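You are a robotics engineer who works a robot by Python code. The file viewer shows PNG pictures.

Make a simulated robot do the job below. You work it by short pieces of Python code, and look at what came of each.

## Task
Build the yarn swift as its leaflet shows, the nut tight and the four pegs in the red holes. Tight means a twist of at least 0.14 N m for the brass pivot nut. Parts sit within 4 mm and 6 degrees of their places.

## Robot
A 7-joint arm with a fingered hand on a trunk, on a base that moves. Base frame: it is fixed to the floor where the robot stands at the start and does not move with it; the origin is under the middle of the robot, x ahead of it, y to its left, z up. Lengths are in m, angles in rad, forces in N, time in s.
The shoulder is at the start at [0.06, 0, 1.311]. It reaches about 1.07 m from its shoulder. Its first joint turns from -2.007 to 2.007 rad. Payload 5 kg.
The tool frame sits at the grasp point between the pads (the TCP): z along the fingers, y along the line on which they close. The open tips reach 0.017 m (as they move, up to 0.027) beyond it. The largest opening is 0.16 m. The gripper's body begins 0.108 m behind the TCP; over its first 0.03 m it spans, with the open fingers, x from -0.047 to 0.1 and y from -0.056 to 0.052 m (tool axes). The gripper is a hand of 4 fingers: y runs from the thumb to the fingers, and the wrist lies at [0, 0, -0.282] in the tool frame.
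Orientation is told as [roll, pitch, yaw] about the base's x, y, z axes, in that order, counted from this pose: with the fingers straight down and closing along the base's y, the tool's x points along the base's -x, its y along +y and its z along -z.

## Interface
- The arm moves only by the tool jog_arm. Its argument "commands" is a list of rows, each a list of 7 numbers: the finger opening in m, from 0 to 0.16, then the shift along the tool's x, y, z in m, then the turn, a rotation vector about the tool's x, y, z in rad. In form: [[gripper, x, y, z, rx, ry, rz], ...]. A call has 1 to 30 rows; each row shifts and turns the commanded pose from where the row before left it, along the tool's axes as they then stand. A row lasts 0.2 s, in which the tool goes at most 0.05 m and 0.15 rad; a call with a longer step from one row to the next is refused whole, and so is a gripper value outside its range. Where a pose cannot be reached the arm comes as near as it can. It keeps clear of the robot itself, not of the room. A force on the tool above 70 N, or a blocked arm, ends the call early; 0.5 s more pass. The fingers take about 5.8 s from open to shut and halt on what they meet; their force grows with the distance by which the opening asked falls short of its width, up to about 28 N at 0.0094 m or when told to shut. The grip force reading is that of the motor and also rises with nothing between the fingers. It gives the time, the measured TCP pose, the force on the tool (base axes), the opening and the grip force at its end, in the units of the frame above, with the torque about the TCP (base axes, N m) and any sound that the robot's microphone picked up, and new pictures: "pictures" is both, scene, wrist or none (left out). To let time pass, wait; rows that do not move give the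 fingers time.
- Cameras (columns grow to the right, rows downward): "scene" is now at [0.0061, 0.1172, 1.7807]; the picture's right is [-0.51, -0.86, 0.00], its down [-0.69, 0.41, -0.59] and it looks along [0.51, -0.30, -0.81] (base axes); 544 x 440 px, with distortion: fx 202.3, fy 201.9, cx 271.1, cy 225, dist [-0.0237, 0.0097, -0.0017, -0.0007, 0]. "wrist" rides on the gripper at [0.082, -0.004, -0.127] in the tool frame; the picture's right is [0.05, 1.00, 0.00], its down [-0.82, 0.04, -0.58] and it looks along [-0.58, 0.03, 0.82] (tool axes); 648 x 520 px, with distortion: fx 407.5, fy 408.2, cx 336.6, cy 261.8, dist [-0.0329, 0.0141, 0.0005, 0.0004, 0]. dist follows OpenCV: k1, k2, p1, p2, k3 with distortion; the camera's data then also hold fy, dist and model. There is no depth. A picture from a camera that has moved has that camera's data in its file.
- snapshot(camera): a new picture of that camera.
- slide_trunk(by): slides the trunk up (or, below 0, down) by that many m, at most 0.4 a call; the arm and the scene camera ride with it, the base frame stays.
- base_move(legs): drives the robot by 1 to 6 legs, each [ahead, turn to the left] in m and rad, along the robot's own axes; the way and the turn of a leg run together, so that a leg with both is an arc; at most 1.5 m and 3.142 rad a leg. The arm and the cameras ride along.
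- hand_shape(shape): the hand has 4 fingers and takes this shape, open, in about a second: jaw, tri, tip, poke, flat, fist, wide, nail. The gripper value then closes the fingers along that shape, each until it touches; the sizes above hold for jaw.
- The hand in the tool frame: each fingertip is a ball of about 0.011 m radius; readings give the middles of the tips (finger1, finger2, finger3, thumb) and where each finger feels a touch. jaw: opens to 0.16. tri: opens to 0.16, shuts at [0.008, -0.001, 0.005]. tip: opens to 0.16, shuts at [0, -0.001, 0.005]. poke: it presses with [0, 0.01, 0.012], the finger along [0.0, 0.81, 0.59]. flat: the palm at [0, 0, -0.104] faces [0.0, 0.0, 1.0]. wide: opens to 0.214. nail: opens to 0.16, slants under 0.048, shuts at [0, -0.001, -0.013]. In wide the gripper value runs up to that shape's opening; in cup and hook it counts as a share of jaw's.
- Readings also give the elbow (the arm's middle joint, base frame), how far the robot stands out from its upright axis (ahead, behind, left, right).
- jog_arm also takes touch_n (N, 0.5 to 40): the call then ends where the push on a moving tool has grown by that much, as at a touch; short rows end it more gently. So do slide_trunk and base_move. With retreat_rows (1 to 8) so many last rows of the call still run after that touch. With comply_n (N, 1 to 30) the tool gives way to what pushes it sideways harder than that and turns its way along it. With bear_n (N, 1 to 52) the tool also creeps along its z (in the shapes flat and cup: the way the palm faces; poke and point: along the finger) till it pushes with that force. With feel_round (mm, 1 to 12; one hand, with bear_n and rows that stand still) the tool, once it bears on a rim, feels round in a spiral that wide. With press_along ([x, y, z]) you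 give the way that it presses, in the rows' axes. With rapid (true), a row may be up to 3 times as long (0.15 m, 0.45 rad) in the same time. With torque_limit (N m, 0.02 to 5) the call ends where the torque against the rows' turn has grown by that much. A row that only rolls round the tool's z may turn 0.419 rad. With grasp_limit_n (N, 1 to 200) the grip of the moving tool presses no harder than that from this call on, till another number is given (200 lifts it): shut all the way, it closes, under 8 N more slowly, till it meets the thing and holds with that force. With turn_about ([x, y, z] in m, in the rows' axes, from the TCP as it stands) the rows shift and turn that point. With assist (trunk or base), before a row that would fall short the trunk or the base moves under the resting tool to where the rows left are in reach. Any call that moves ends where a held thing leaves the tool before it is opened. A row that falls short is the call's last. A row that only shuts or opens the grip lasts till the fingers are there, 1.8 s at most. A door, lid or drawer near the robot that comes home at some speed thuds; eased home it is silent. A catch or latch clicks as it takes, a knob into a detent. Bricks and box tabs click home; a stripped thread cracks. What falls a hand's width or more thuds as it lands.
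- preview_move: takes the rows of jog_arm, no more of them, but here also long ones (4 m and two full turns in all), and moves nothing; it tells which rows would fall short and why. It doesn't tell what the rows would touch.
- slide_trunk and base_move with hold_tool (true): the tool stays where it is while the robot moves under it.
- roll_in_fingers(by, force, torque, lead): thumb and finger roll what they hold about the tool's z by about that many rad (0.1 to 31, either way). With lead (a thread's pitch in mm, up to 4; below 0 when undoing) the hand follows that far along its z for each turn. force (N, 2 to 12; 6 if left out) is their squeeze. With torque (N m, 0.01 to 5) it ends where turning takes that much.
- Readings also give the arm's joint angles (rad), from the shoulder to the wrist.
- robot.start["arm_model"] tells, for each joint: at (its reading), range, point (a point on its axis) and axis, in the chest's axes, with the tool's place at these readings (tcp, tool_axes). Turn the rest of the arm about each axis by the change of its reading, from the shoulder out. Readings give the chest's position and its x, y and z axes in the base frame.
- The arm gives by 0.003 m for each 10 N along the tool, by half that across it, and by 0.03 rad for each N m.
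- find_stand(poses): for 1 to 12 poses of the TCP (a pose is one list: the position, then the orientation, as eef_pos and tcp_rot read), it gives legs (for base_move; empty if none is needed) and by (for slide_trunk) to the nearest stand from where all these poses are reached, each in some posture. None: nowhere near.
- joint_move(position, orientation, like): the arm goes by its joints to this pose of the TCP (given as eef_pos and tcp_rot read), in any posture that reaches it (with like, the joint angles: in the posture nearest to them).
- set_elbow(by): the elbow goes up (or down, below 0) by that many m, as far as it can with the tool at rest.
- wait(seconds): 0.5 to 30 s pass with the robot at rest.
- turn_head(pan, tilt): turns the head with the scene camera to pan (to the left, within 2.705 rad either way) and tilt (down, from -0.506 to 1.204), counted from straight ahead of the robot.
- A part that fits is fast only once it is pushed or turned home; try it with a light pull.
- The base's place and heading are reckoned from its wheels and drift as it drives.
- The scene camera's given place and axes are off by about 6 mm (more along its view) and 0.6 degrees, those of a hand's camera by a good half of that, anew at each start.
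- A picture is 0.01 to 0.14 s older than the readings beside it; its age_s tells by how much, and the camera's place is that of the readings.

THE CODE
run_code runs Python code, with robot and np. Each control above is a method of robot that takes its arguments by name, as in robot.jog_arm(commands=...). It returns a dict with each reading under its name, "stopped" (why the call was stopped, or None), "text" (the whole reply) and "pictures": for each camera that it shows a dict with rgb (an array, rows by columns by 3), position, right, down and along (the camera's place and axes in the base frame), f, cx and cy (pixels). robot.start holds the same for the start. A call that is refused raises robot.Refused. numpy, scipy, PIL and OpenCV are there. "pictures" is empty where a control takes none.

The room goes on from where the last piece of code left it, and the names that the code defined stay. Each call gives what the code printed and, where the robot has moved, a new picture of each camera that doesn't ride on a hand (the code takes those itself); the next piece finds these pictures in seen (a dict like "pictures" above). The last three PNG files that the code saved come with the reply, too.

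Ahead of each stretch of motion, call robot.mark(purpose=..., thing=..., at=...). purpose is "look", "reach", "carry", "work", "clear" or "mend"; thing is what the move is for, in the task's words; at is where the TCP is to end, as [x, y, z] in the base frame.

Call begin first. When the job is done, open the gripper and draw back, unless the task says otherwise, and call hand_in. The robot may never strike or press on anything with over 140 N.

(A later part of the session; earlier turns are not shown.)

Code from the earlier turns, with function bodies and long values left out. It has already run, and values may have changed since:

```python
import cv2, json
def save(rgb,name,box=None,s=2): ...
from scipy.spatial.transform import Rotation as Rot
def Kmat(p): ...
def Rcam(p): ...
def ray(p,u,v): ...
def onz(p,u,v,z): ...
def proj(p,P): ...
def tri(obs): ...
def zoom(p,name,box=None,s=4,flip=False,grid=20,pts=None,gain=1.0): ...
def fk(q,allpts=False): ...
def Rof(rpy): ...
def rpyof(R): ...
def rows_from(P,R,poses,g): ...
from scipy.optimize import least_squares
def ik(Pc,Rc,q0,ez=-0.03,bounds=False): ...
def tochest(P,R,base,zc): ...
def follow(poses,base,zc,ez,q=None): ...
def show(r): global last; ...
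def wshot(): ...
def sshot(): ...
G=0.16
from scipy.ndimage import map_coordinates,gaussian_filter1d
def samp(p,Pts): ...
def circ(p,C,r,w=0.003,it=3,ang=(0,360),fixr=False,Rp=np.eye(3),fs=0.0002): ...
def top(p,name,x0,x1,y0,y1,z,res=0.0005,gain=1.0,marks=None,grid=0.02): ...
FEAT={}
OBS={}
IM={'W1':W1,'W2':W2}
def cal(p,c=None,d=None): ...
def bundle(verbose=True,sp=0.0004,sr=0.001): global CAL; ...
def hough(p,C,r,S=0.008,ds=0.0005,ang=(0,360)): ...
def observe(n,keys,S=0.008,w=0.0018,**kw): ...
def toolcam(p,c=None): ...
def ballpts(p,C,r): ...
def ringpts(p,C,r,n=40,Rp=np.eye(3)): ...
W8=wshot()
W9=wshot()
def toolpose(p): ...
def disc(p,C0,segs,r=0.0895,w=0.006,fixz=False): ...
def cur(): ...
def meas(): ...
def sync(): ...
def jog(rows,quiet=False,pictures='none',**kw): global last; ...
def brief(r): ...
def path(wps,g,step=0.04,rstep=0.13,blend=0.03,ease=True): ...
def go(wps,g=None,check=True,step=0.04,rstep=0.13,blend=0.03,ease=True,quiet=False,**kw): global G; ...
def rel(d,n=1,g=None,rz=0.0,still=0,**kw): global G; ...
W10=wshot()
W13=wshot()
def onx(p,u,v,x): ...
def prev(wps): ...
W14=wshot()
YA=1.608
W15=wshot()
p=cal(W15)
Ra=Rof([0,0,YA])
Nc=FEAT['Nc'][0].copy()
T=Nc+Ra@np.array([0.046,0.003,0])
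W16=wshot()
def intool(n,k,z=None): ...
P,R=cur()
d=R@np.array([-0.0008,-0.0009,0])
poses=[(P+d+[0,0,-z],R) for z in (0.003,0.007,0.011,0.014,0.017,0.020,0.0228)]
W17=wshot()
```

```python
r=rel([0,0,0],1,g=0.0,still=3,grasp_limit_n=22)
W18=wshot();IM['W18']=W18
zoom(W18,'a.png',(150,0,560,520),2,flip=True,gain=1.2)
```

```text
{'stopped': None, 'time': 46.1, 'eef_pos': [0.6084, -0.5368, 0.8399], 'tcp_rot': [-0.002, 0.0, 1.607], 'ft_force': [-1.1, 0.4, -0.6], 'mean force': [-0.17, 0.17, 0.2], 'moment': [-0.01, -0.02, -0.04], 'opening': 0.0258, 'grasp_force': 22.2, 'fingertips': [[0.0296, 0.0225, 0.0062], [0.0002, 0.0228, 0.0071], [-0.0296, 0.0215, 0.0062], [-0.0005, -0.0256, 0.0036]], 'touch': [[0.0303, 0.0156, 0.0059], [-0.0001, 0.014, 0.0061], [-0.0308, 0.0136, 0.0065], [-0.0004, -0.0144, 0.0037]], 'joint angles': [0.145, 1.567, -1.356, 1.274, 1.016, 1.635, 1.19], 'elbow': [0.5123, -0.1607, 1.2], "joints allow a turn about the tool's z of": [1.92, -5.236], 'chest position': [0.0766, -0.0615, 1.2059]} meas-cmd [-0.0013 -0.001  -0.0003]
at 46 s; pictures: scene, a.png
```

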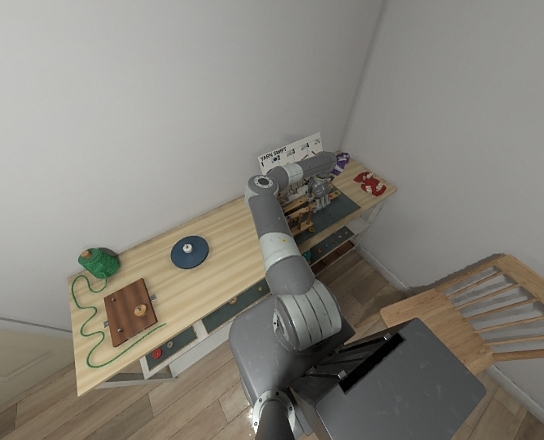

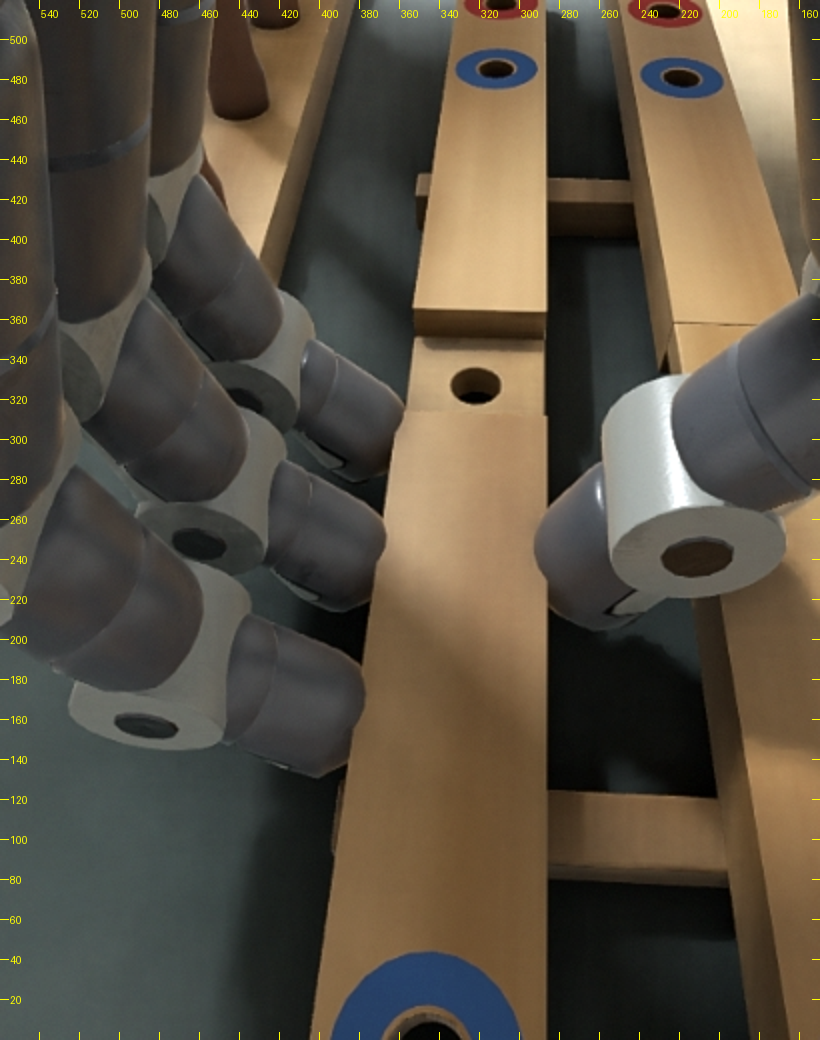

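```python
robot.mark(purpose='carry',thing='lower arm of the yarn swift (notch up)',at=[0.736,0.118,0.863])
P,R=cur()
r=jog(rows_from(P,R,[(P+[-0.0005,0,z],R) for z in (0.004,0.011,0.021,0.034,0.046)],G))
W19=wshot();IM['W19']=W19
zoom(W19,'a.png',(150,0,560,520),2,flip=True,gain=1.2)
def armpose(W,C0,notch,x0=None,show=None):
    """pose of the held arm in the tool frame; C0: top-plane point over the centre hole"""
    tc=toolcam(W);x=np.r_[C0,0,0,0] if x0 is None else x0.copy()
    circles=[(np.array([0,0,notch]),0.0055,(0,360)),(np.array([-0.125,0,0]),0.0123,(0,360)),(np.array([0.125,0,0]),0.0123,(0,360)),(np.array([-0.17,0,0]),0.0123,(0,360))]
    for it in range(2):
        Rp=Rot.from_rotvec(x[3:]).as_matrix();E=[]
        for c,rad,ang in circles:
            Cc=x[:3]+Rp@c;uvs=ringpts(tc,Cc,rad+0.002,72,Rp);vis=(uvs[:,1]>2)&(uvs[:,1]<517)
            if vis.sum()<24: continue
            if vis.sum()<72:
                mid=180 if c[0]>0 else 0;hw=vis.sum()*2.5-5;ang=(mid-hw,mid+hw)
            if it==0: Cc=hough(tc,Cc,rad,0.009 if c[0]<-0.1 else 0.004,ang=ang)
            f=circ(tc,Cc,rad,0.0018,ang=ang,Rp=Rp)
            if f['res']<0.00025:
                xx=cv2.undistortPoints(f['pts'][:,None],Kmat(tc),np.array(tc['dist'],float))[:,0];E.append((c,rad,np.c_[xx,np.ones(len(xx))]@Rcam(tc).T,f['pts']))
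        def fun(y):
            Rp=Rot.from_rotvec(y[3:6]).as_matrix();o=Rp.T@(tc['position']-y[:3]);out=[]
            for c,rad,D,_ in E:
                Dl=D@Rp;Q=o+Dl*((c[2]-o[2])/Dl[:,2])[:,None];out.append((np.linalg.norm(Q[:,:2]-c[:2],axis=1)-rad-(y[6] if rad>0.01 else y[7]))*(0.15/np.linalg.norm(c-o)))
            return np.r_[np.concatenate(out),y[6:]*2,y[3]*0.002]
        s=least_squares(fun,np.r_[x,0,0],loss='cauchy',f_scale=0.00015,x_scale=0.001);x=s.x[:6]
    if show: zoom(W,show,(150,0,560,520),2,flip=True,gain=1.2,pts=np.concatenate([e[3] for e in E]))
    return x,s.x[6:],len(E),np.median(abs(s.fun))
for W in (W17,W18,W19): print(armpose(W,[-0.046,0,-0.003],0.0082,show='a.png'))
```

```text
{'stopped': None, 'time': 47.5, 'eef_pos': [0.6096, -0.5373, 0.8854], 'tcp_rot': [-0.002, 0.002, 1.608], 'ft_force': [0.3, 0.0, -1.4], 'moment': [-0.11, -0.01, 0.0], 'opening': 0.0257, 'grasp_force': 22.2, 'fingertips': [[0.0296, 0.0225, 0.0062], [0.0002, 0.0228, 0.0071], [-0.0303, 0.0234, 0.0057], [-0.0005, -0.0256, 0.0036]], 'touch': [[0.0298, 0.0151, 0.0065], [-0.0003, 0.015, 0.0066], [-0.029, 0.0139, 0.0056], [0.0001, -0.0159, 0.0041]], 'joint angles': [0.134, 1.503, -1.389, 1.293, 0.941, 1.695, 1.162], 'elbow': [0.5122, -0.1584, 1.2227], "joints allow a turn about the tool's z of": [2.094, -5.236], 'chest position': [0.0775, -0.0626, 1.2024]} meas-cmd [ 0.0004 -0.0015 -0.0008]
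(array([-0.0454, -0.0014, -0.0033, -0.0085, -0.0033,  0.0067]), array([0.0001, 0.0001]), 4, np.float64(3.6487462325117234e-05))
(array([-0.0454, -0.    , -0.0039,  0.0255, -0.0041,  0.0154]), array([0.0001, 0.0001]), 4, np.float64(3.8955090147278154e-05))
(array([-0.0455,  0.0001, -0.0034,  0.0288,  0.0022,  0.0128]), array([0.0001, 0.0001]), 4, np.float64(4.055866123570982e-05))
at 48 s; pictures: scene, a.png
```

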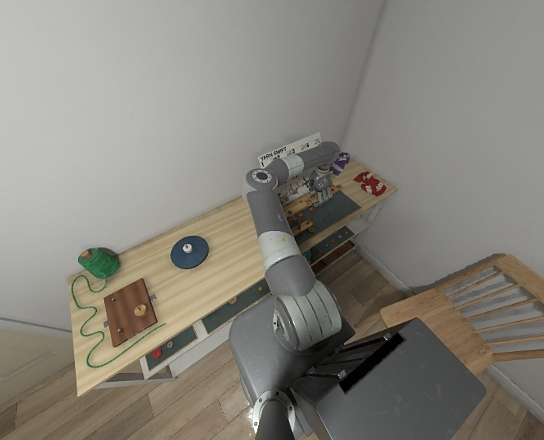

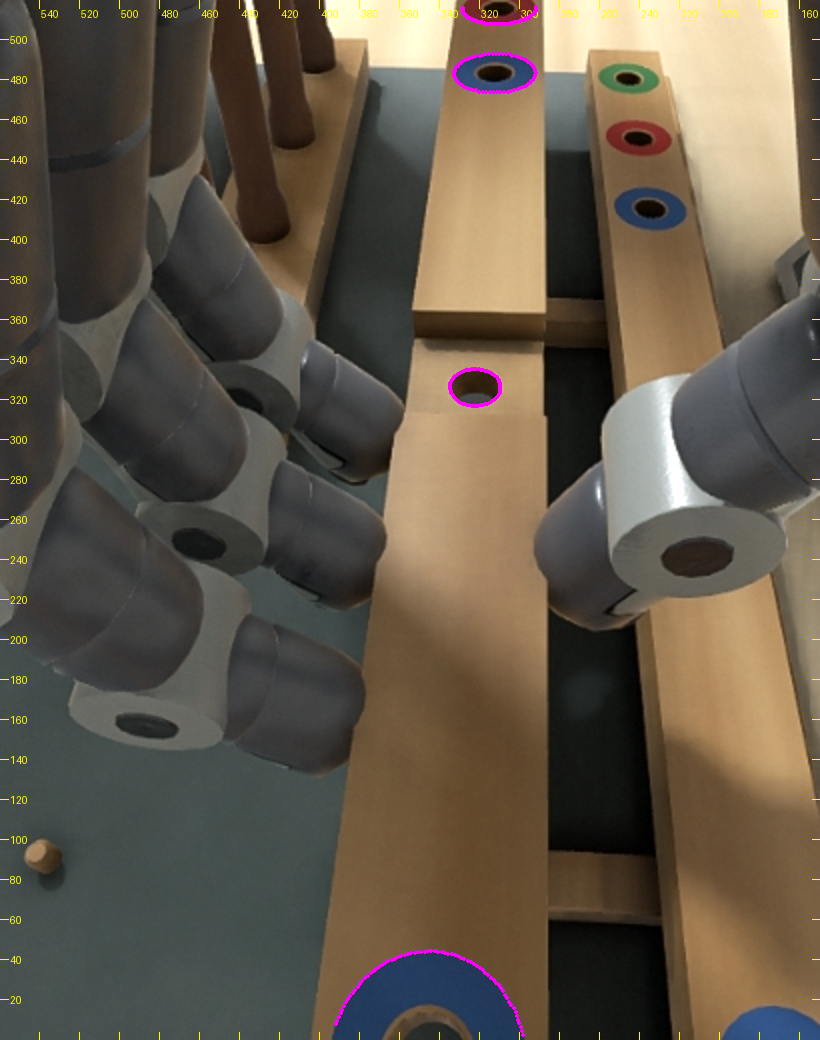

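```python
C,uv,e=disc(cal(W14),[0.702,0.149,0.82],[(0,360)]);print('disc W14',C,len(uv),e)
C,uv,e=disc(cal(W13),[0.702,0.149,0.82],[(0,360)]);print('disc W13',C,len(uv),e)
print('bolt tip',tri([(cal(W8),287.8,339.0),(cal(W9),322.6,155.0),(cal(W13),323.8,307.3)]))
BOLT=np.array([0.7022,0.1485,0.8835])
xa=armpose(W19,[-0.046,0,-0.003],0.0082)[0];Rp=Rot.from_rotvec(xa[3:]+[0.004,0.001,0]).as_matrix()
YL=2.39
Rt=Rof([0,0,YL])@Rp.T;HB=xa[:3]+Rp@np.array([0,0,0.0162])
T=BOLT+[0,0,0.012]-Rt@HB;E=rpyof(Rt);print(T,E)
P,R=cur()
r=go([([P[0],P[1],0.96],[0,0,YA]),([0.62,-0.42,0.99],[0,0,YA]),([0.65,-0.10,0.985],[0,0,1.9]),(T+[-0.012,-0.005,0.03],E),(T,E)],blend=0.04)
W20=wshot();IM['W20']=W20
def align(W,notch,C0,name='a.png'):
    p=cal(W);xa,_,n,e=armpose(W,C0,notch);Rp=Rot.from_rotvec(xa[3:]+[0.004,0.001,0]).as_matrix();Pt,Rt=toolpose(W)
    H=Pt+Rt@(xa[:3]+Rp@np.array([0,0,0.0162 if notch else 0.008]));print('in hand',xa,n,'hole bottom',H,'arm rpy',rpyof(Rt@Rp))
    C,uv,e=disc(p,[0.702,0.1488,0.82],[(0,360)]);C2=disc(p,[0.702,0.1488,0.82],[(0,360)],fixz=True)[0];print('disc',C,len(uv),e,'fixz',C2,'delta',(C-H)[:2],(C2-H)[:2])
    zoom(W,name,None,1.8,flip=True,gain=1.2,pts=uv);return H,C,C2
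H,C,C2=align(W20,0.0082,[-0.046,0,-0.003])
```

```text
disc W14 [0.7037 0.1467 0.8223] 149 0.0005240914826395299
disc W13 [0.7024 0.1481 0.818 ] 107 8.679109940837315e-05
bolt tip (array([0.7021, 0.1474, 0.8832]), [array([ 0.1, -1.1]), array([-0.5, -0.4]), array([0.4, 3.4])])
[0.7358 0.1179 0.9081] [ 0.0328 -0.0034  2.4028]
{'stopped': None, 'time': 52.4, 'eef_pos': [0.7392, 0.1152, 0.9078], 'tcp_rot': [0.034, 0.001, 2.401], 'ft_force': [0.1, 0.1, -2.2], 'moment': [-0.06, -0.06, 0.01], 'opening': 0.0251, 'grasp_force': 21.9, 'fingertips': [[0.0296, 0.0225, 0.0062], [0.0002, 0.0228, 0.0071], [-0.0303, 0.0213, 0.0055], [-0.0005, -0.0256, 0.0036]], 'touch': [[0.0302, 0.0151, 0.0058], [-0.0005, 0.0148, 0.0062], [-0.0301, 0.0138, 0.0066], [0.0, -0.0155, 0.004]], 'joint angles': [-1.033, 1.491, -1.44, 1.454, 0.901, 1.759, 1.351], 'elbow': [0.3723, 0.2469, 1.2335], "joints allow a turn about the tool's z of": [1.92, -5.585], 'chest position': [0.0764, -0.0618, 1.2058]} meas-cmd [ 0.0034 -0.0027 -0.0003]
in hand [-0.0455 -0.0001 -0.0033  0.0242  0.0045  0.0115] 4 hole bottom [0.7054 0.1472 0.8945] arm rpy [0.0044 0.0063 2.3881]
disc [0.709  0.1431 0.8278] 33 0.0006288075677848282 fixz [0.704  0.1488 0.82  ] delta [ 0.0037 -0.0041] [-0.0014  0.0016]
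at 52 s; pictures: scene, a.png
```

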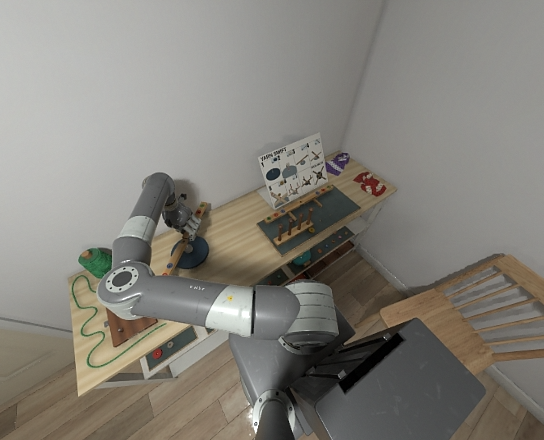

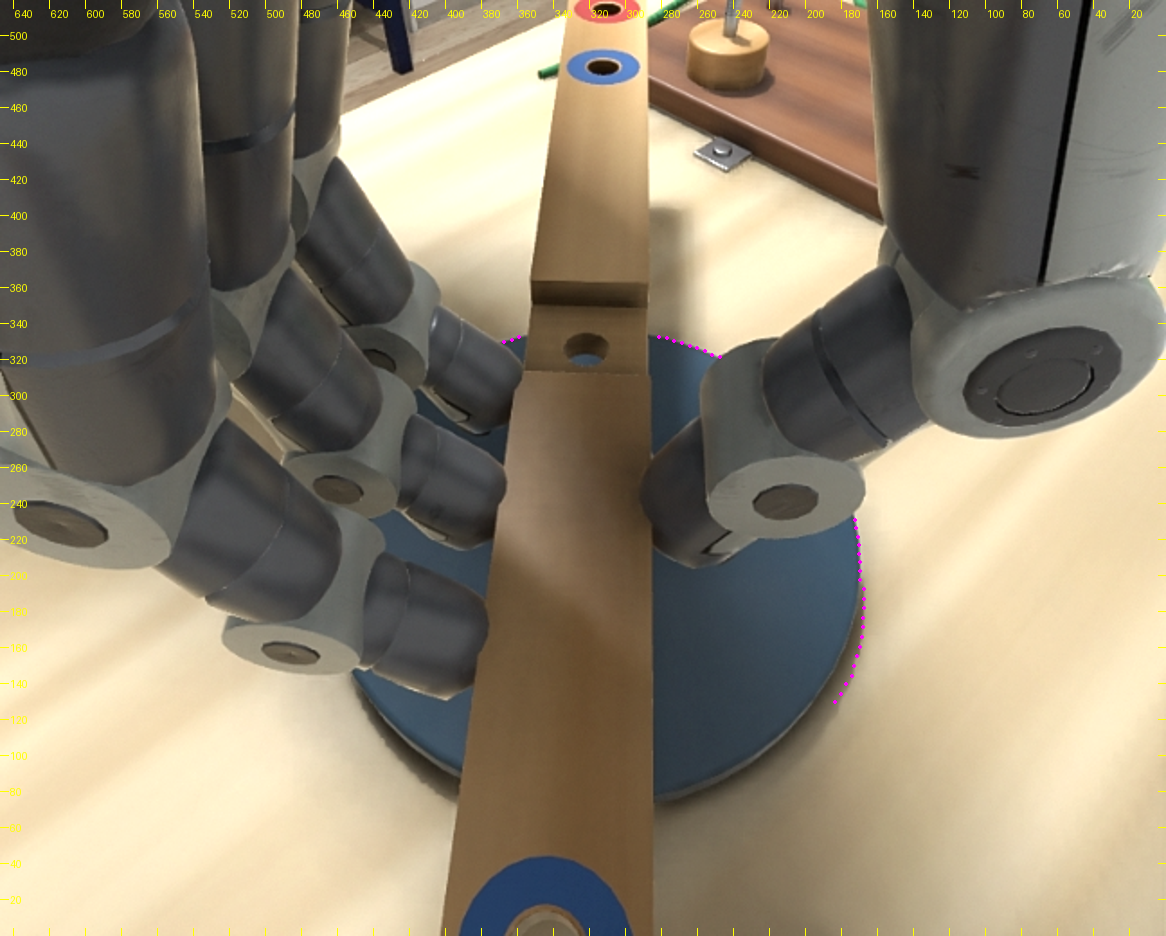

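```python
def disc(p,C0,segs=[(0,360)],r=0.0895,w=0.007,fixz=False):
    C=np.array(C0,float);th=np.radians(np.concatenate([np.arange(a,b,1.5) for a,b in segs]));d=np.c_[np.cos(th),np.sin(th),0*th]
    for k in range(3):
        rr=np.linspace(r-w,r+w,101);Pts=C+d[:,None]*rr[None,:,None];v=gaussian_filter1d(samp(p,Pts),2,axis=1,mode='nearest')
        b=(v[...,2]-v[...,0]);bi=b[:,:12].mean(1)
        e=rr[(b<0.45*bi[:,None]).argmax(1)]
        uv=proj(p,C+d*e[:,None])
        ok=(uv[:,1]>3)&(uv[:,1]<516)&(uv[:,0]>3)&(uv[:,0]<644)&(v[:,5,2]>v[:,5,0]*1.25)&(v[:,-1,0]>v[:,-1,2]*1.1)&(e>rr[14])
        uv=uv[ok];x=cv2.undistortPoints(uv[:,None],Kmat(p),np.array(p['dist'],float))[:,0];D=np.c_[x,np.ones(len(x))]@Rcam(p).T;o=p['position']
        def f(c):
            z=C0[2] if fixz else c[2]
            Q=o+D*((z-o[2])/D[:,2])[:,None];return np.linalg.norm(Q[:,:2]-c[:2],axis=1)-(r+c[2]-C0[2] if fixz else r)
        s=least_squares(f,np.r_[C[:2],C0[2]],loss='cauchy',f_scale=0.0005,x_scale=0.001);C=s.x.copy();w=max(w*0.7,0.004)
        if fixz: C[2]=C0[2]
    return (np.r_[C[:2],r+s.x[2]-C0[2]] if fixz else C),uv,np.median(abs(s.fun))
for n,W in (('W8',W8),('W9',W9),('W10',W10),('W13',W13),('W14',W14),('W20',W20)):
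    C,uv,e=disc(cal(W),[0.7025,0.148,0.82]);C2,uv2,e2=disc(cal(W),[0.7025,0.148,0.82],fixz=True);print(n,C,len(uv),round(e,5),C2,round(e2,5))
print('W14 spacer',circ(cal(W14),hough(cal(W14),np.array([0.7025,0.148,0.85]),0.02),0.02,0.002)['C'], 'tip',onz(cal(W14),314.5,227.5,0.8835))
print('W13 tip',onz(cal(W13),323.8,307.3,0.8835),'W9 tip',onz(cal(W9),322.6,155,0.8835), 'W13 spacer',circ(cal(W13),hough(cal(W13),np.array([0.7025,0.148,0.8485]),0.02),0.02,0.002)['C'])
print('hole',H)
zoom(W20,'a.png',(140,50,480,360),3,flip=True,gain=1.2,pts=uv)
```

```text
W8 [0.7028 0.1496 0.818 ] 102 0.0001 [0.7028 0.1478 0.089 ] 0.00011
W9 [0.7019 0.1475 0.8185] 122 8e-05 [0.7019 0.147  0.089 ] 5e-05
W10 [0.7027 0.149  0.8192] 124 7e-05 [0.7027 0.1487 0.0891] 5e-05
W13 [0.7025 0.148  0.8174] 147 9e-05 [0.7025 0.1466 0.088 ] 0.0001
W14 [0.7024 0.1489 0.8182] 198 8e-05 [0.7024 0.1481 0.0888] 7e-05
W20 [0.7035 0.149  0.8191] 83 0.00012 [0.7039 0.1486 0.0891] 9e-05
W14 spacer [0.7024 0.1494 0.85  ] tip [0.7025 0.1483 0.8835]
W13 tip [0.7024 0.1457 0.8835] W9 tip [0.7019 0.1474 0.8835] W13 spacer [0.7021 0.1486 0.8485]
hole [0.7054 0.1472 0.8945]
at 52 s; pictures: a.png
```

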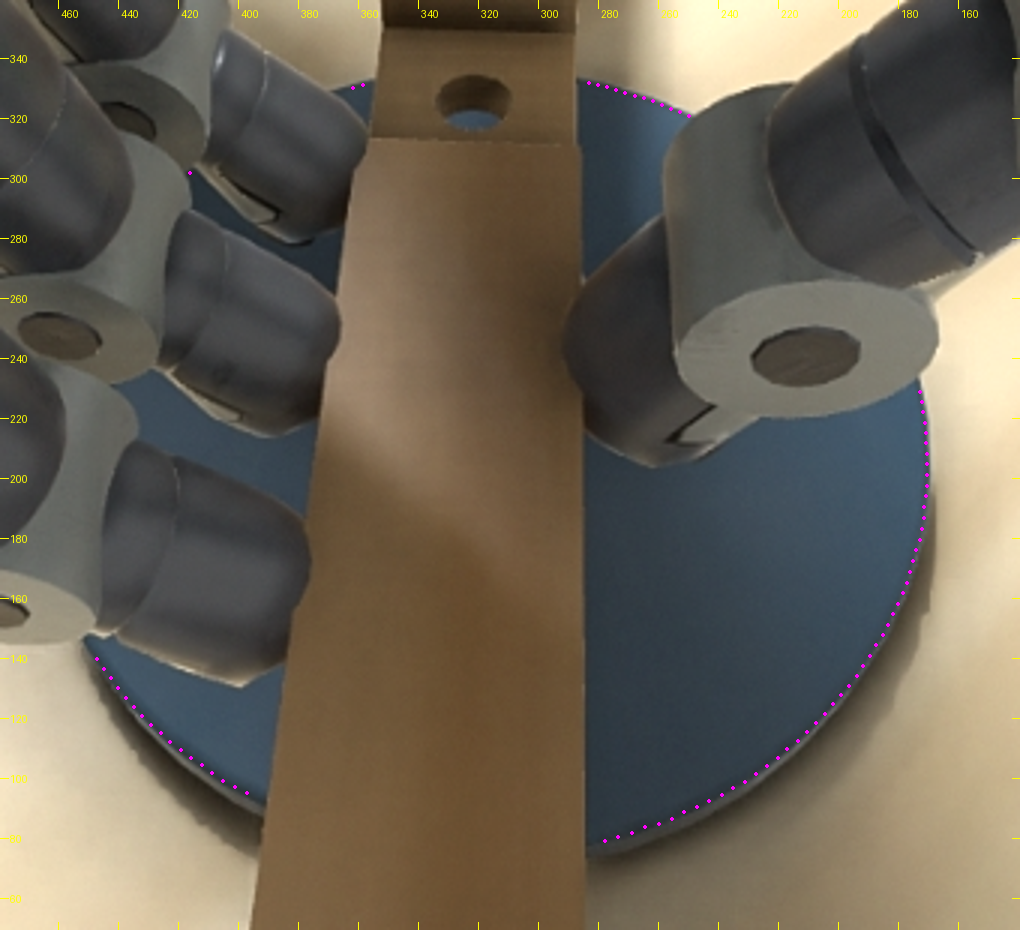

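```python
r=rel([-0.0019,0.0018,-0.009],2)
W21=wshot()
def align(W,notch,C0,name='a.png',box=(230,250,410,400)):
    p=cal(W);xa,_,n,e=armpose(W,C0,notch);Rp=Rot.from_rotvec(xa[3:]+[0.004,0.001,0]).as_matrix();Pt,Rt=toolpose(W)
    H=Pt+Rt@(xa[:3]+Rp@np.array([0,0,0.0162 if notch else 0.008]));print('in hand',xa,n,'hole bottom',H,'arm rpy',rpyof(Rt@Rp))
    C,uv,e=disc(p,[0.7025,0.1488,0.8185]);print('disc',C,len(uv),round(e,5),'delta',(C-H)[:2],'hole z (disc-referred)',round(H[2]-C[2]+0.8185,4))
    zoom(W,name,box,5,flip=True,gain=1.3,pts=uv,grid=10);return H,C
H,C=align(W21,0.0082,[-0.046,0,-0.003])
```

```text
{'stopped': None, 'time': 53.2, 'eef_pos': [0.7361, 0.1188, 0.8981], 'tcp_rot': [0.034, 0.001, 2.399], 'ft_force': [0.2, 0.1, -1.8], 'moment': [-0.04, -0.03, -0.02], 'opening': 0.0251, 'grasp_force': 21.4, 'fingertips': [[0.0296, 0.0225, 0.0062], [0.0002, 0.0228, 0.0071], [-0.0303, 0.0213, 0.0055], [-0.0005, -0.0256, 0.0036]], 'touch': [[0.0295, 0.0151, 0.006], [0.0003, 0.0158, 0.0058], [-0.0295, 0.0136, 0.006], [-0.0002, -0.0152, 0.004]], 'joint angles': [-1.04, 1.503, -1.433, 1.463, 0.918, 1.747, 1.354], 'elbow': [0.3701, 0.2502, 1.2258], "joints allow a turn about the tool's z of": [1.745, -5.76], 'chest position': [0.0765, -0.0618, 1.2058]} meas-cmd [ 0.0022 -0.0009 -0.001 ]
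in hand [-0.0455 -0.0001 -0.0033  0.0232  0.0045  0.0115] 4 hole bottom [0.7032 0.1489 0.8847] arm rpy [0.0053 0.0073 2.3858]
disc [0.7037 0.1492 0.8184] 87 0.00014 delta [0.0005 0.0002] hole z (disc-referred) 0.8848
at 53 s; pictures: scene, a.png
```

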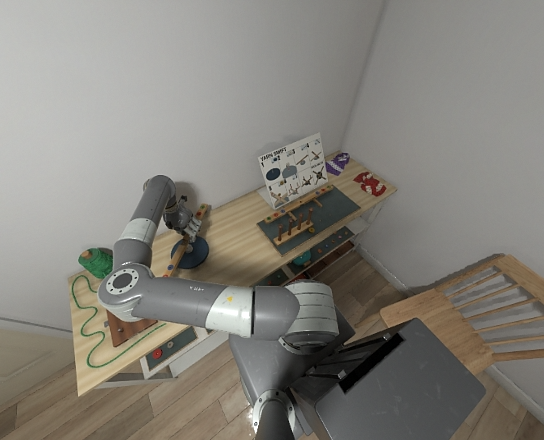

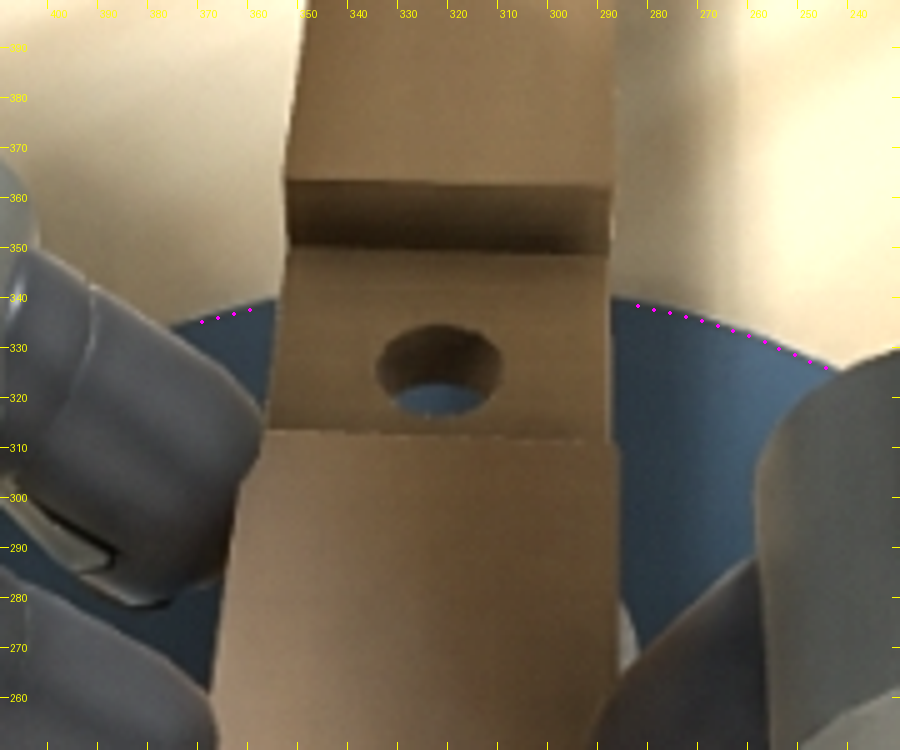

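```python
P,R=cur()
poses=[(P+[0.0003,0.0002,-z],R) for z in np.r_[np.arange(0.003,0.034,0.0035),0.034,0.036,0.038,0.040]]
r=jog(rows_from(P,R,poses,G),touch_n=4)
W22=wshot()
Pt,Rt=toolpose(W22);print('hole',Pt+Rt@HB)
zoom(W22,'a.png',(230,250,410,420),5,flip=True,gain=1.3,grid=10)
```

```text
{'stopped': "stopped in row 7: the force on the tool changed by as much as was asked; the commanded pose now lies on the row's line, as far along as the tool got", 'time': 55.1, 'eef_pos': [0.7362, 0.1175, 0.8798], 'tcp_rot': [0.033, -0.001, 2.401], 'ft_force': [1.5, -0.3, -0.2], 'moment': [-0.03, -0.02, 0.0], 'opening': 0.0259, 'grasp_force': 22.4, 'fingertips': [[0.0296, 0.0225, 0.0062], [0.0002, 0.0228, 0.0071], [-0.0303, 0.0213, 0.0055], [-0.0005, -0.0256, 0.0036]], 'touch': [[0.0293, 0.0158, 0.005], [-0.0003, 0.0134, 0.0064], [-0.0308, 0.0146, 0.0058], [0.0, -0.0172, 0.0041]], 'joint angles': [-1.038, 1.525, -1.415, 1.457, 0.949, 1.721, 1.368], 'elbow': [0.3693, 0.2486, 1.2146], "joints allow a turn about the tool's z of": [1.745, -5.76], 'chest position': [0.0765, -0.062, 1.2058]} meas-cmd [0. 0. 0.]
hole [0.7014 0.1498 0.8675]
at 55 s; pictures: scene, a.png
```

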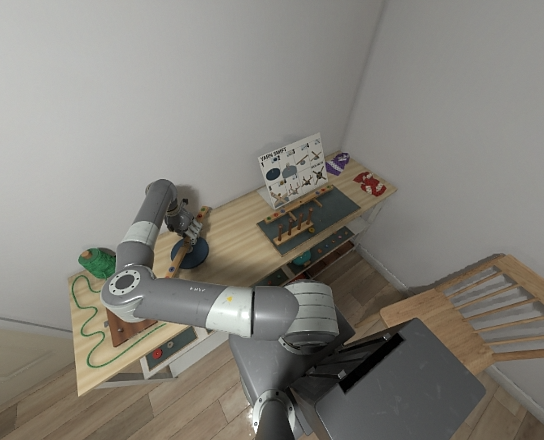

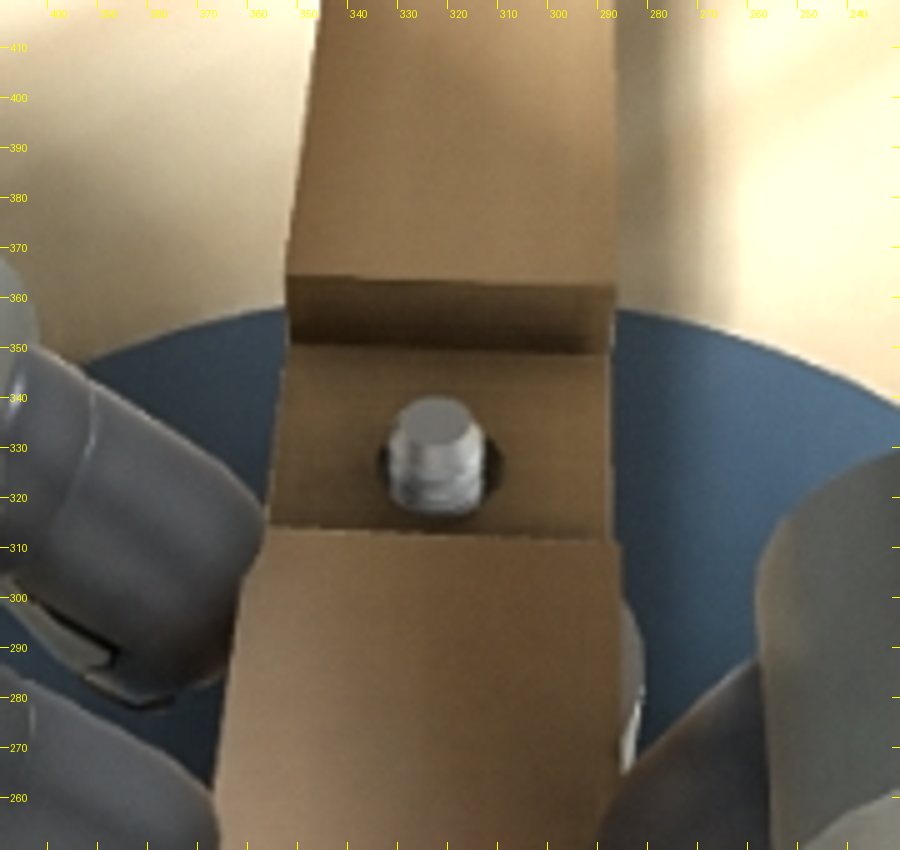

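```python
P,R=cur()
poses=[(P+[0.0008,-0.0002,-z],R) for z in (0.0,0.002,0.005,0.008,0.011,0.014,0.016,0.018,0.020,0.022)]
r=jog(rows_from(P,R,poses,G),touch_n=4)
W23=wshot()
Pt,Rt=toolpose(W23);print('hole',Pt+Rt@HB)
zoom(W23,'a.png',(230,250,410,420),5,flip=True,gain=1.3,grid=10)
```

```text
{'stopped': "stopped in row 4: the force on the tool changed by as much as was asked; the commanded pose now lies on the row's line, as far along as the tool got", 'time': 56.5, 'eef_pos': [0.7361, 0.1181, 0.8798], 'tcp_rot': [0.033, -0.001, 2.399], 'ft_force': [0.5, -0.6, 0.0], 'moment': [-0.06, -0.05, 0.0], 'opening': 0.0259, 'grasp_force': 22.7, 'fingertips': [[0.0308, 0.0228, 0.0045], [0.0002, 0.0228, 0.0071], [-0.0303, 0.0213, 0.0055], [-0.0005, -0.0256, 0.0036]], 'touch': [[0.0304, 0.0144, 0.0051], [-0.0002, 0.0137, 0.0064], [-0.0297, 0.0134, 0.0054], [0.0004, -0.0157, 0.0043]], 'joint angles': [-1.037, 1.524, -1.412, 1.454, 0.949, 1.717, 1.37], 'elbow': [0.3728, 0.2468, 1.2175], "joints allow a turn about the tool's z of": [1.745, -5.76], 'chest position': [0.0765, -0.062, 1.2058]} meas-cmd [0. 0. 0.]
hole [0.7021 0.1485 0.8666]
at 57 s; pictures: scene, a.png
```

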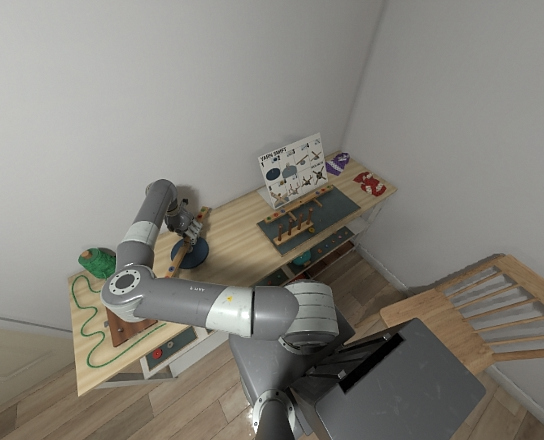

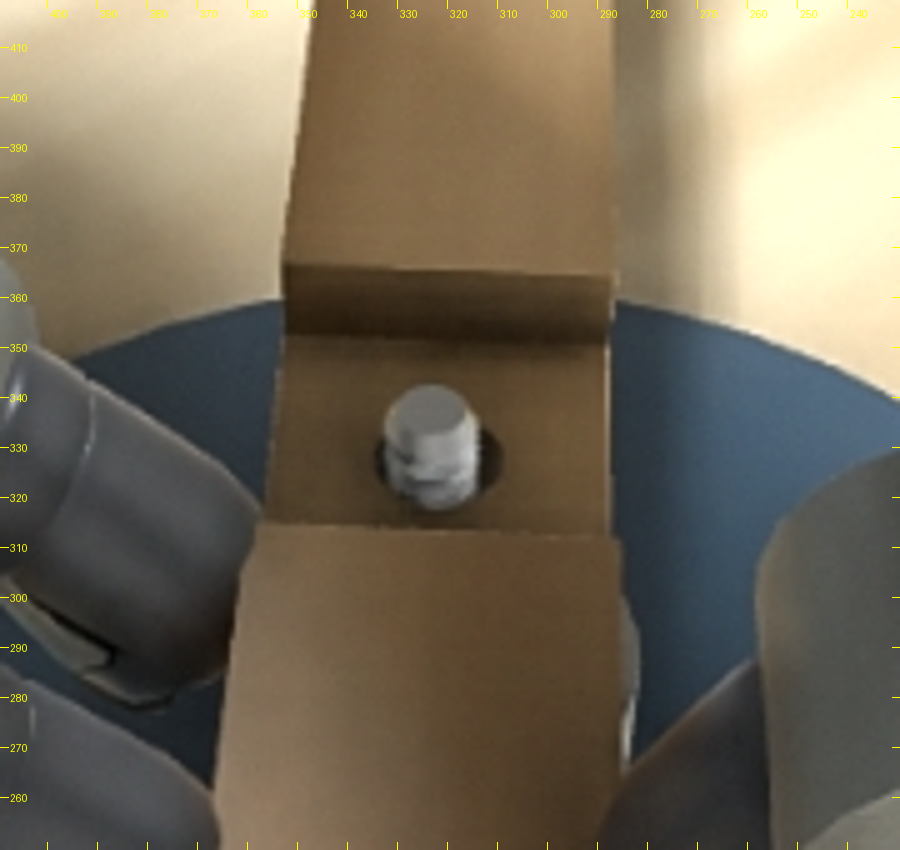

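```python
for W in (W22,W23):
    H,C=align(W,0.0082,[-0.046,0,-0.003]);Pt,Rt=toolpose(W);print('delta in tool',Rt.T@np.r_[(C-H)[:2],0])
zoom(W22,'a.png',(302,308,342,348),20,flip=True,gain=1.5,grid=5)
zoom(W23,'b.png',(302,308,342,348),20,flip=True,gain=1.5,grid=5)
# bolt geometry from W13
p=cal(W13)
for z in (0.879,0.880,0.881,0.882,0.883): 
    c=circ(p,onz(p,323.8,307.3,z),0.003,0.0008);print(z,c['C'],c['r'])
for z in (0.864,0.865,0.866,0.867): print(z,onz(p,325,267,z)+[0,0.004,0])
p=cal(W23)
for z in (0.881,0.882,0.883,0.884): 
    c=circ(p,onz(p,323,337.5,z),0.003,0.0008);print(z,c['C'],c['r'])
```

```text
in hand [-0.0453 -0.0002 -0.004   0.0086  0.008   0.0094] 3 hole bottom [0.7016 0.1497 0.8681] arm rpy [0.0199 0.0105 2.3884]
disc [0.7025 0.1485 0.8187] 98 0.00013 delta [ 0.0009 -0.0012] hole z (disc-referred) 0.8678
delta in tool [0.0015 0.0003 0.    ]
in hand [-0.0452 -0.0001 -0.005   0.009  -0.0123  0.0051] 3 hole bottom [0.7021 0.1484 0.8681] arm rpy [ 0.0194 -0.0113  2.3936]
disc [0.7027 0.1471 0.8189] 97 0.00013 delta [ 0.0006 -0.0013] hole z (disc-referred) 0.8677
delta in tool [0.0013 0.0006 0.    ]
0.879 [0.7021 0.1498 0.879 ] 0.003114035646150987
0.88 [0.7022 0.1489 0.88  ] 0.003086297335046948
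0.881 [0.7022 0.148  0.881 ] 0.003055545849312124
0.882 [0.7023 0.1471 0.882 ] 0.003019229412115192
0.883 [0.7023 0.1462 0.883 ] 0.002990410421113309
0.864 [0.7026 0.1496 0.864 ]
0.865 [0.7026 0.1489 0.865 ]
0.866 [0.7026 0.1482 0.866 ]
0.867 [0.7027 0.1474 0.867 ]
0.881 [0.7012 0.1484 0.881 ] 0.0031174717477628943
0.882 [0.702  0.1477 0.882 ] 0.003092204690424326
0.883 [0.7028 0.147  0.883 ] 0.0030687232288732617
0.884 [0.7036 0.1464 0.884 ] 0.003044141589895892
at 57 s; pictures: a.png, b.png
```

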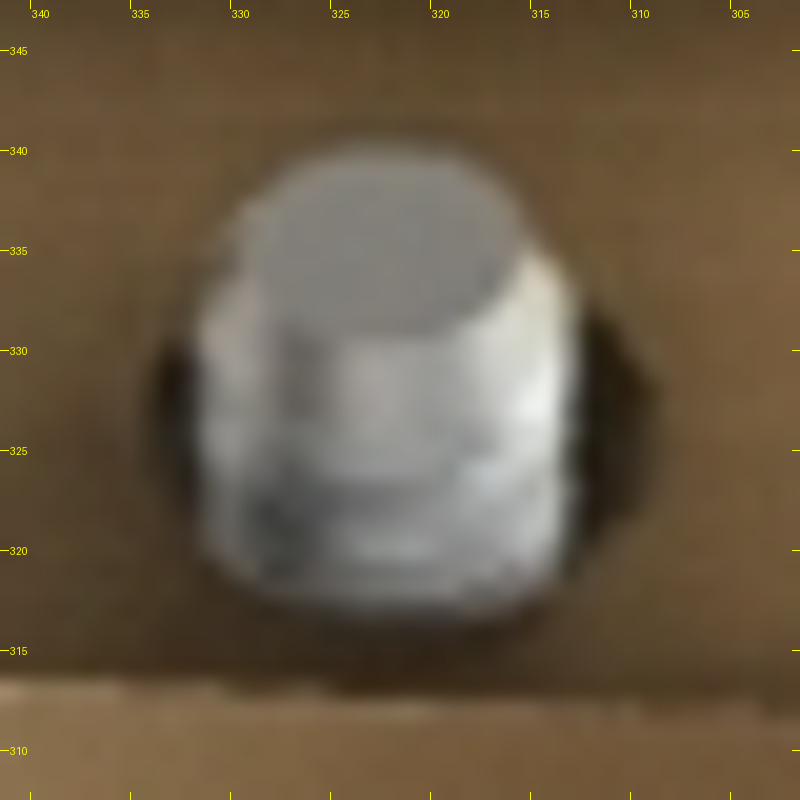

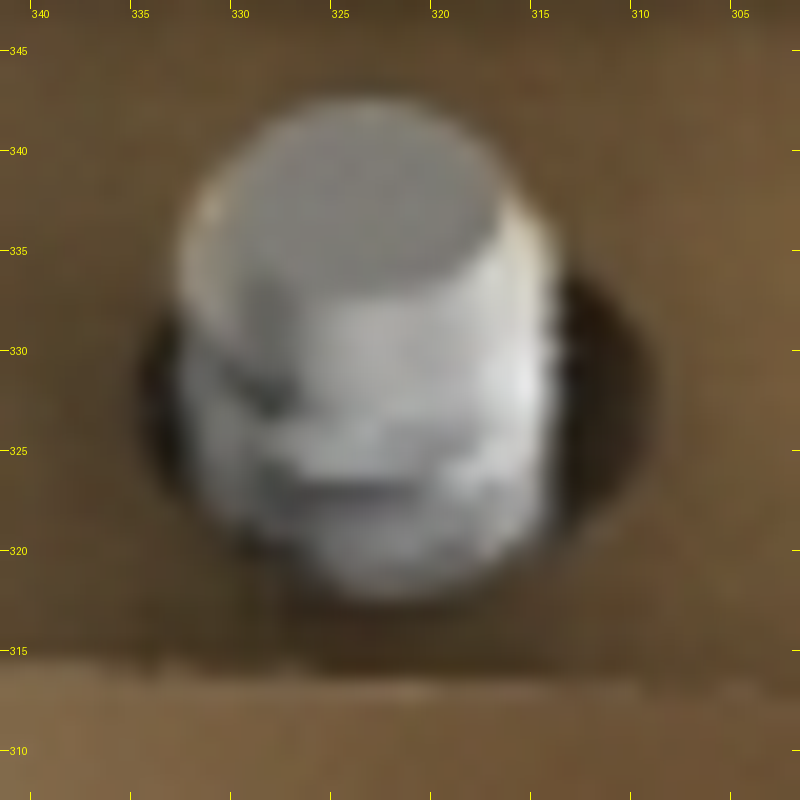

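```python
r=rel([0.0007,-0.0014,0.0006],1,still=1)
W24=wshot();H,C=align(W24,0.0082,[-0.046,0,-0.004]);Pt,Rt=toolpose(W24);print('delta in tool',Rt.T@np.r_[(C-H)[:2],0])
zoom(W24,'a.png',(302,308,342,348),20,flip=True,gain=1.5,grid=5)
```

```text
{'stopped': None, 'time': 57.0, 'eef_pos': [0.7374, 0.1179, 0.8784], 'tcp_rot': [0.033, 0.001, 2.399], 'ft_force': [-0.1, 0.4, -1.9], 'moment': [-0.07, -0.07, 0.0], 'opening': 0.0259, 'grasp_force': 21.9, 'fingertips': [[0.0308, 0.0228, 0.0045], [0.0002, 0.0228, 0.0071], [-0.0303, 0.0213, 0.0055], [-0.0005, -0.0256, 0.0036]], 'touch': [[0.0306, 0.0153, 0.0051], [0.0003, 0.014, 0.0062], [-0.0297, 0.0144, 0.0056], [-0.0001, -0.0171, 0.0039]], 'joint angles': [-1.035, 1.524, -1.412, 1.456, 0.949, 1.717, 1.37], 'elbow': [0.3699, 0.2452, 1.217], "joints allow a turn about the tool's z of": [1.745, -5.76], 'chest position': [0.0766, -0.0619, 1.2058]} meas-cmd [ 0.0006  0.0012 -0.002 ]
in hand [-0.0454 -0.     -0.0041  0.0074 -0.0139  0.0043] 4 hole bottom [0.7019 0.1485 0.8672] arm rpy [ 0.0202 -0.0121  2.393 ]
disc [0.7023 0.1485 0.8188] 101 0.00016 delta [ 0.0004 -0.    ] hole z (disc-referred) 0.8668
delta in tool [ 0.0003 -0.0002 -0.    ]
at 57 s; pictures: scene, a.png
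```

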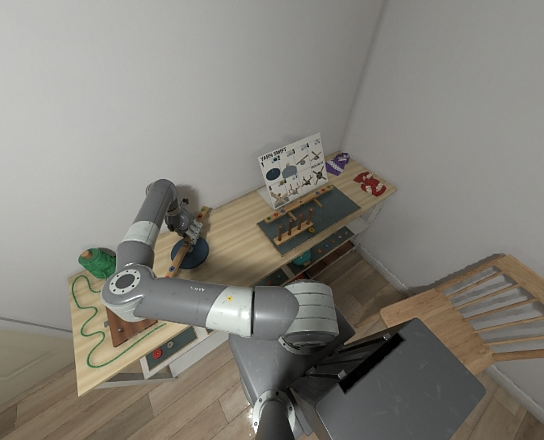

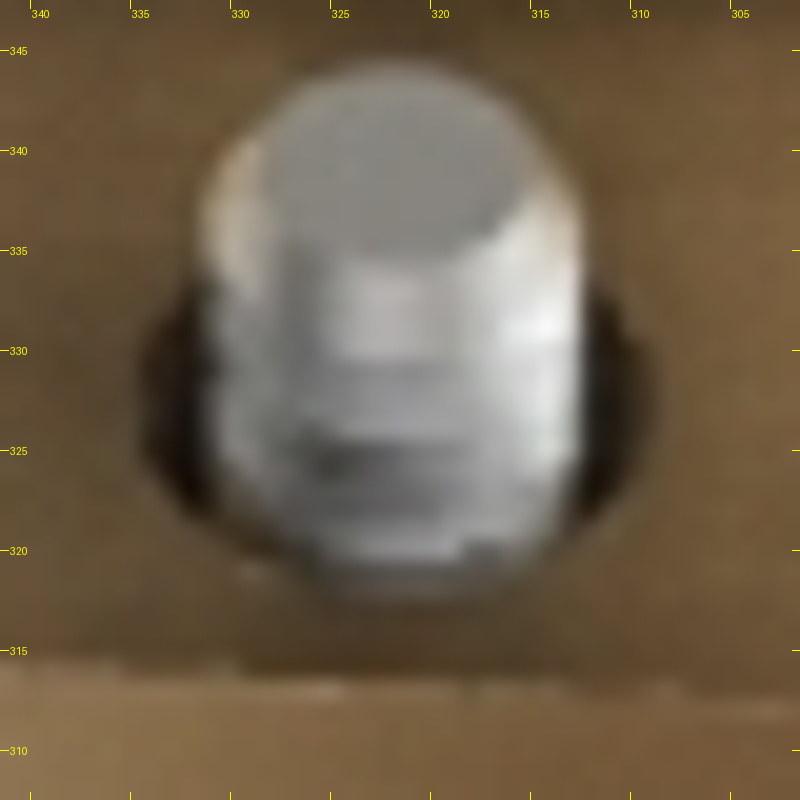

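```python
P,R=cur()
poses=[(P+[0.0002,-0.0002,-z],R) for z in (0.003,0.006,0.009,0.012,0.015,0.017,0.019,0.021,0.023)]
r=jog(rows_from(P,R,poses,G),touch_n=4)
W25=wshot();H,C=align(W25,0.0082,[-0.046,0,-0.004],box=(230,250,410,420))
```

```text
{'stopped': "stopped in row 9: the force on the tool changed by as much as was asked; the commanded pose now lies on the row's line, as far along as the tool got", 'time': 59.3, 'eef_pos': [0.7359, 0.1163, 0.863], 'tcp_rot': [0.033, -0.001, 2.401], 'ft_force': [-0.1, 0.2, -0.4], 'moment': [-0.01, -0.06, 0.01], 'opening': 0.0259, 'grasp_force': 22.3, 'fingertips': [[0.0308, 0.0228, 0.0045], [0.0002, 0.0228, 0.0071], [-0.0303, 0.0213, 0.0055], [-0.0005, -0.0256, 0.0036]], 'touch': [[0.0305, 0.014, 0.0053], [0.0005, 0.0146, 0.0065], [-0.0299, 0.0145, 0.0061], [0.0, -0.0164, 0.0035]], 'joint angles': [-1.031, 1.545, -1.395, 1.449, 0.979, 1.693, 1.379], 'elbow': [0.3729, 0.2457, 1.2105], "joints allow a turn about the tool's z of": [1.745, -5.76], 'chest position': [0.0764, -0.0619, 1.2058]} meas-cmd [0. 0. 0.]
in hand [-0.0455 -0.0001 -0.0038  0.0073 -0.0236  0.005 ] 3 hole bottom [0.7029 0.1488 0.8511] arm rpy [ 0.0193 -0.0231  2.3924]
disc [0.7035 0.1486 0.8202] 89 0.00015 delta [ 0.0006 -0.0002] hole z (disc-referred) 0.8494
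at 59 s; pictures: scene, a.png
```

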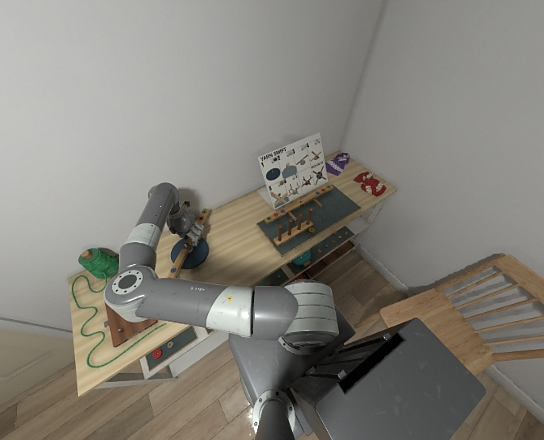

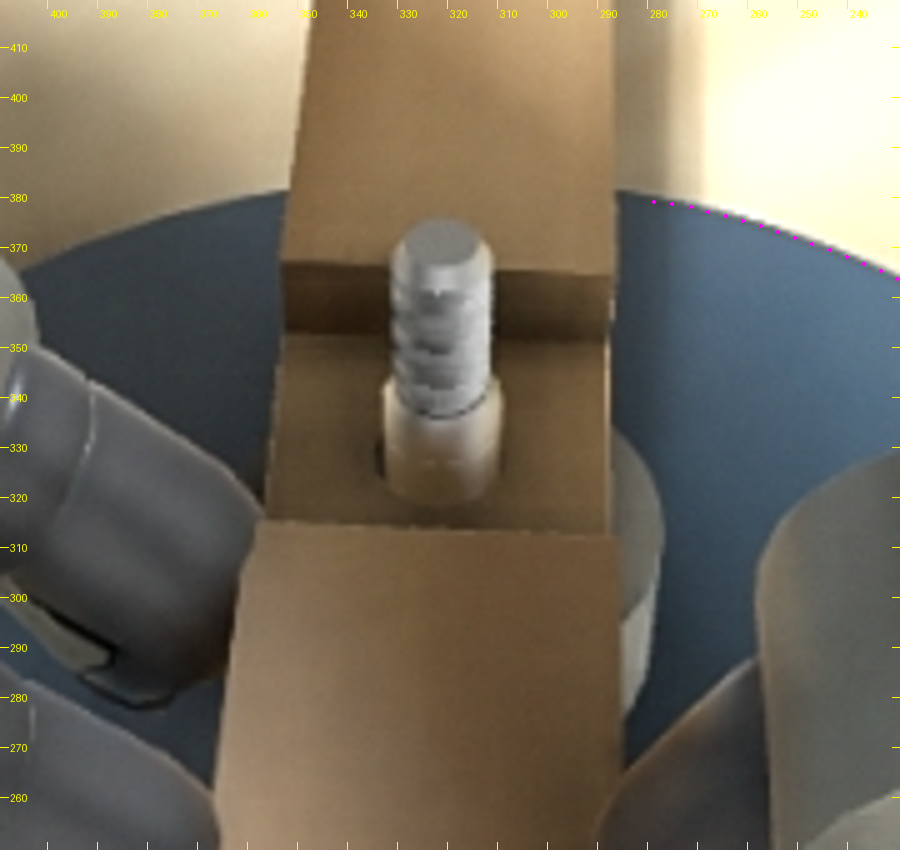

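```python
robot.mark(purpose='clear',thing='lower arm of the yarn swift',at=[0.73,0.11,0.93])
r=rel([0,0,0],1,g=0.042,quiet=True)
P,R=cur();E=rpyof(R)
r=go([([P[0],P[1],0.895],E),([0.728,0.105,0.935],[0.01,0,2.33])],step=0.03)
W26=wshot();IM['W26']=W26
zoom(W26,'a.png',None,1.6,flip=True,gain=1.1)
```

```text
{'stopped': None, 'time': 61.9, 'eef_pos': [0.7288, 0.1078, 0.9344], 'tcp_rot': [0.014, -0.002, 2.33], 'ft_force': [-0.2, -1.0, 1.0], 'moment': [0.0, -0.01, 0.01], 'opening': 0.0413, 'grasp_force': 0.2, 'fingertips': [[0.0301, 0.0316, 0.0057], [-0.0003, 0.0315, 0.0056], [-0.0302, 0.0316, 0.0055], [0.0005, -0.0331, 0.0033]], 'joint angles': [-1.058, 1.44, -1.454, 1.527, 0.878, 1.765, 1.37], 'elbow': [0.3617, 0.2479, 1.2529], "joints allow a turn about the tool's z of": [1.92, -5.76], 'chest position': [0.0764, -0.0606, 1.2081]} meas-cmd [ 0.0008  0.0028 -0.0006]
at 62 s; pictures: scene, a.png
```

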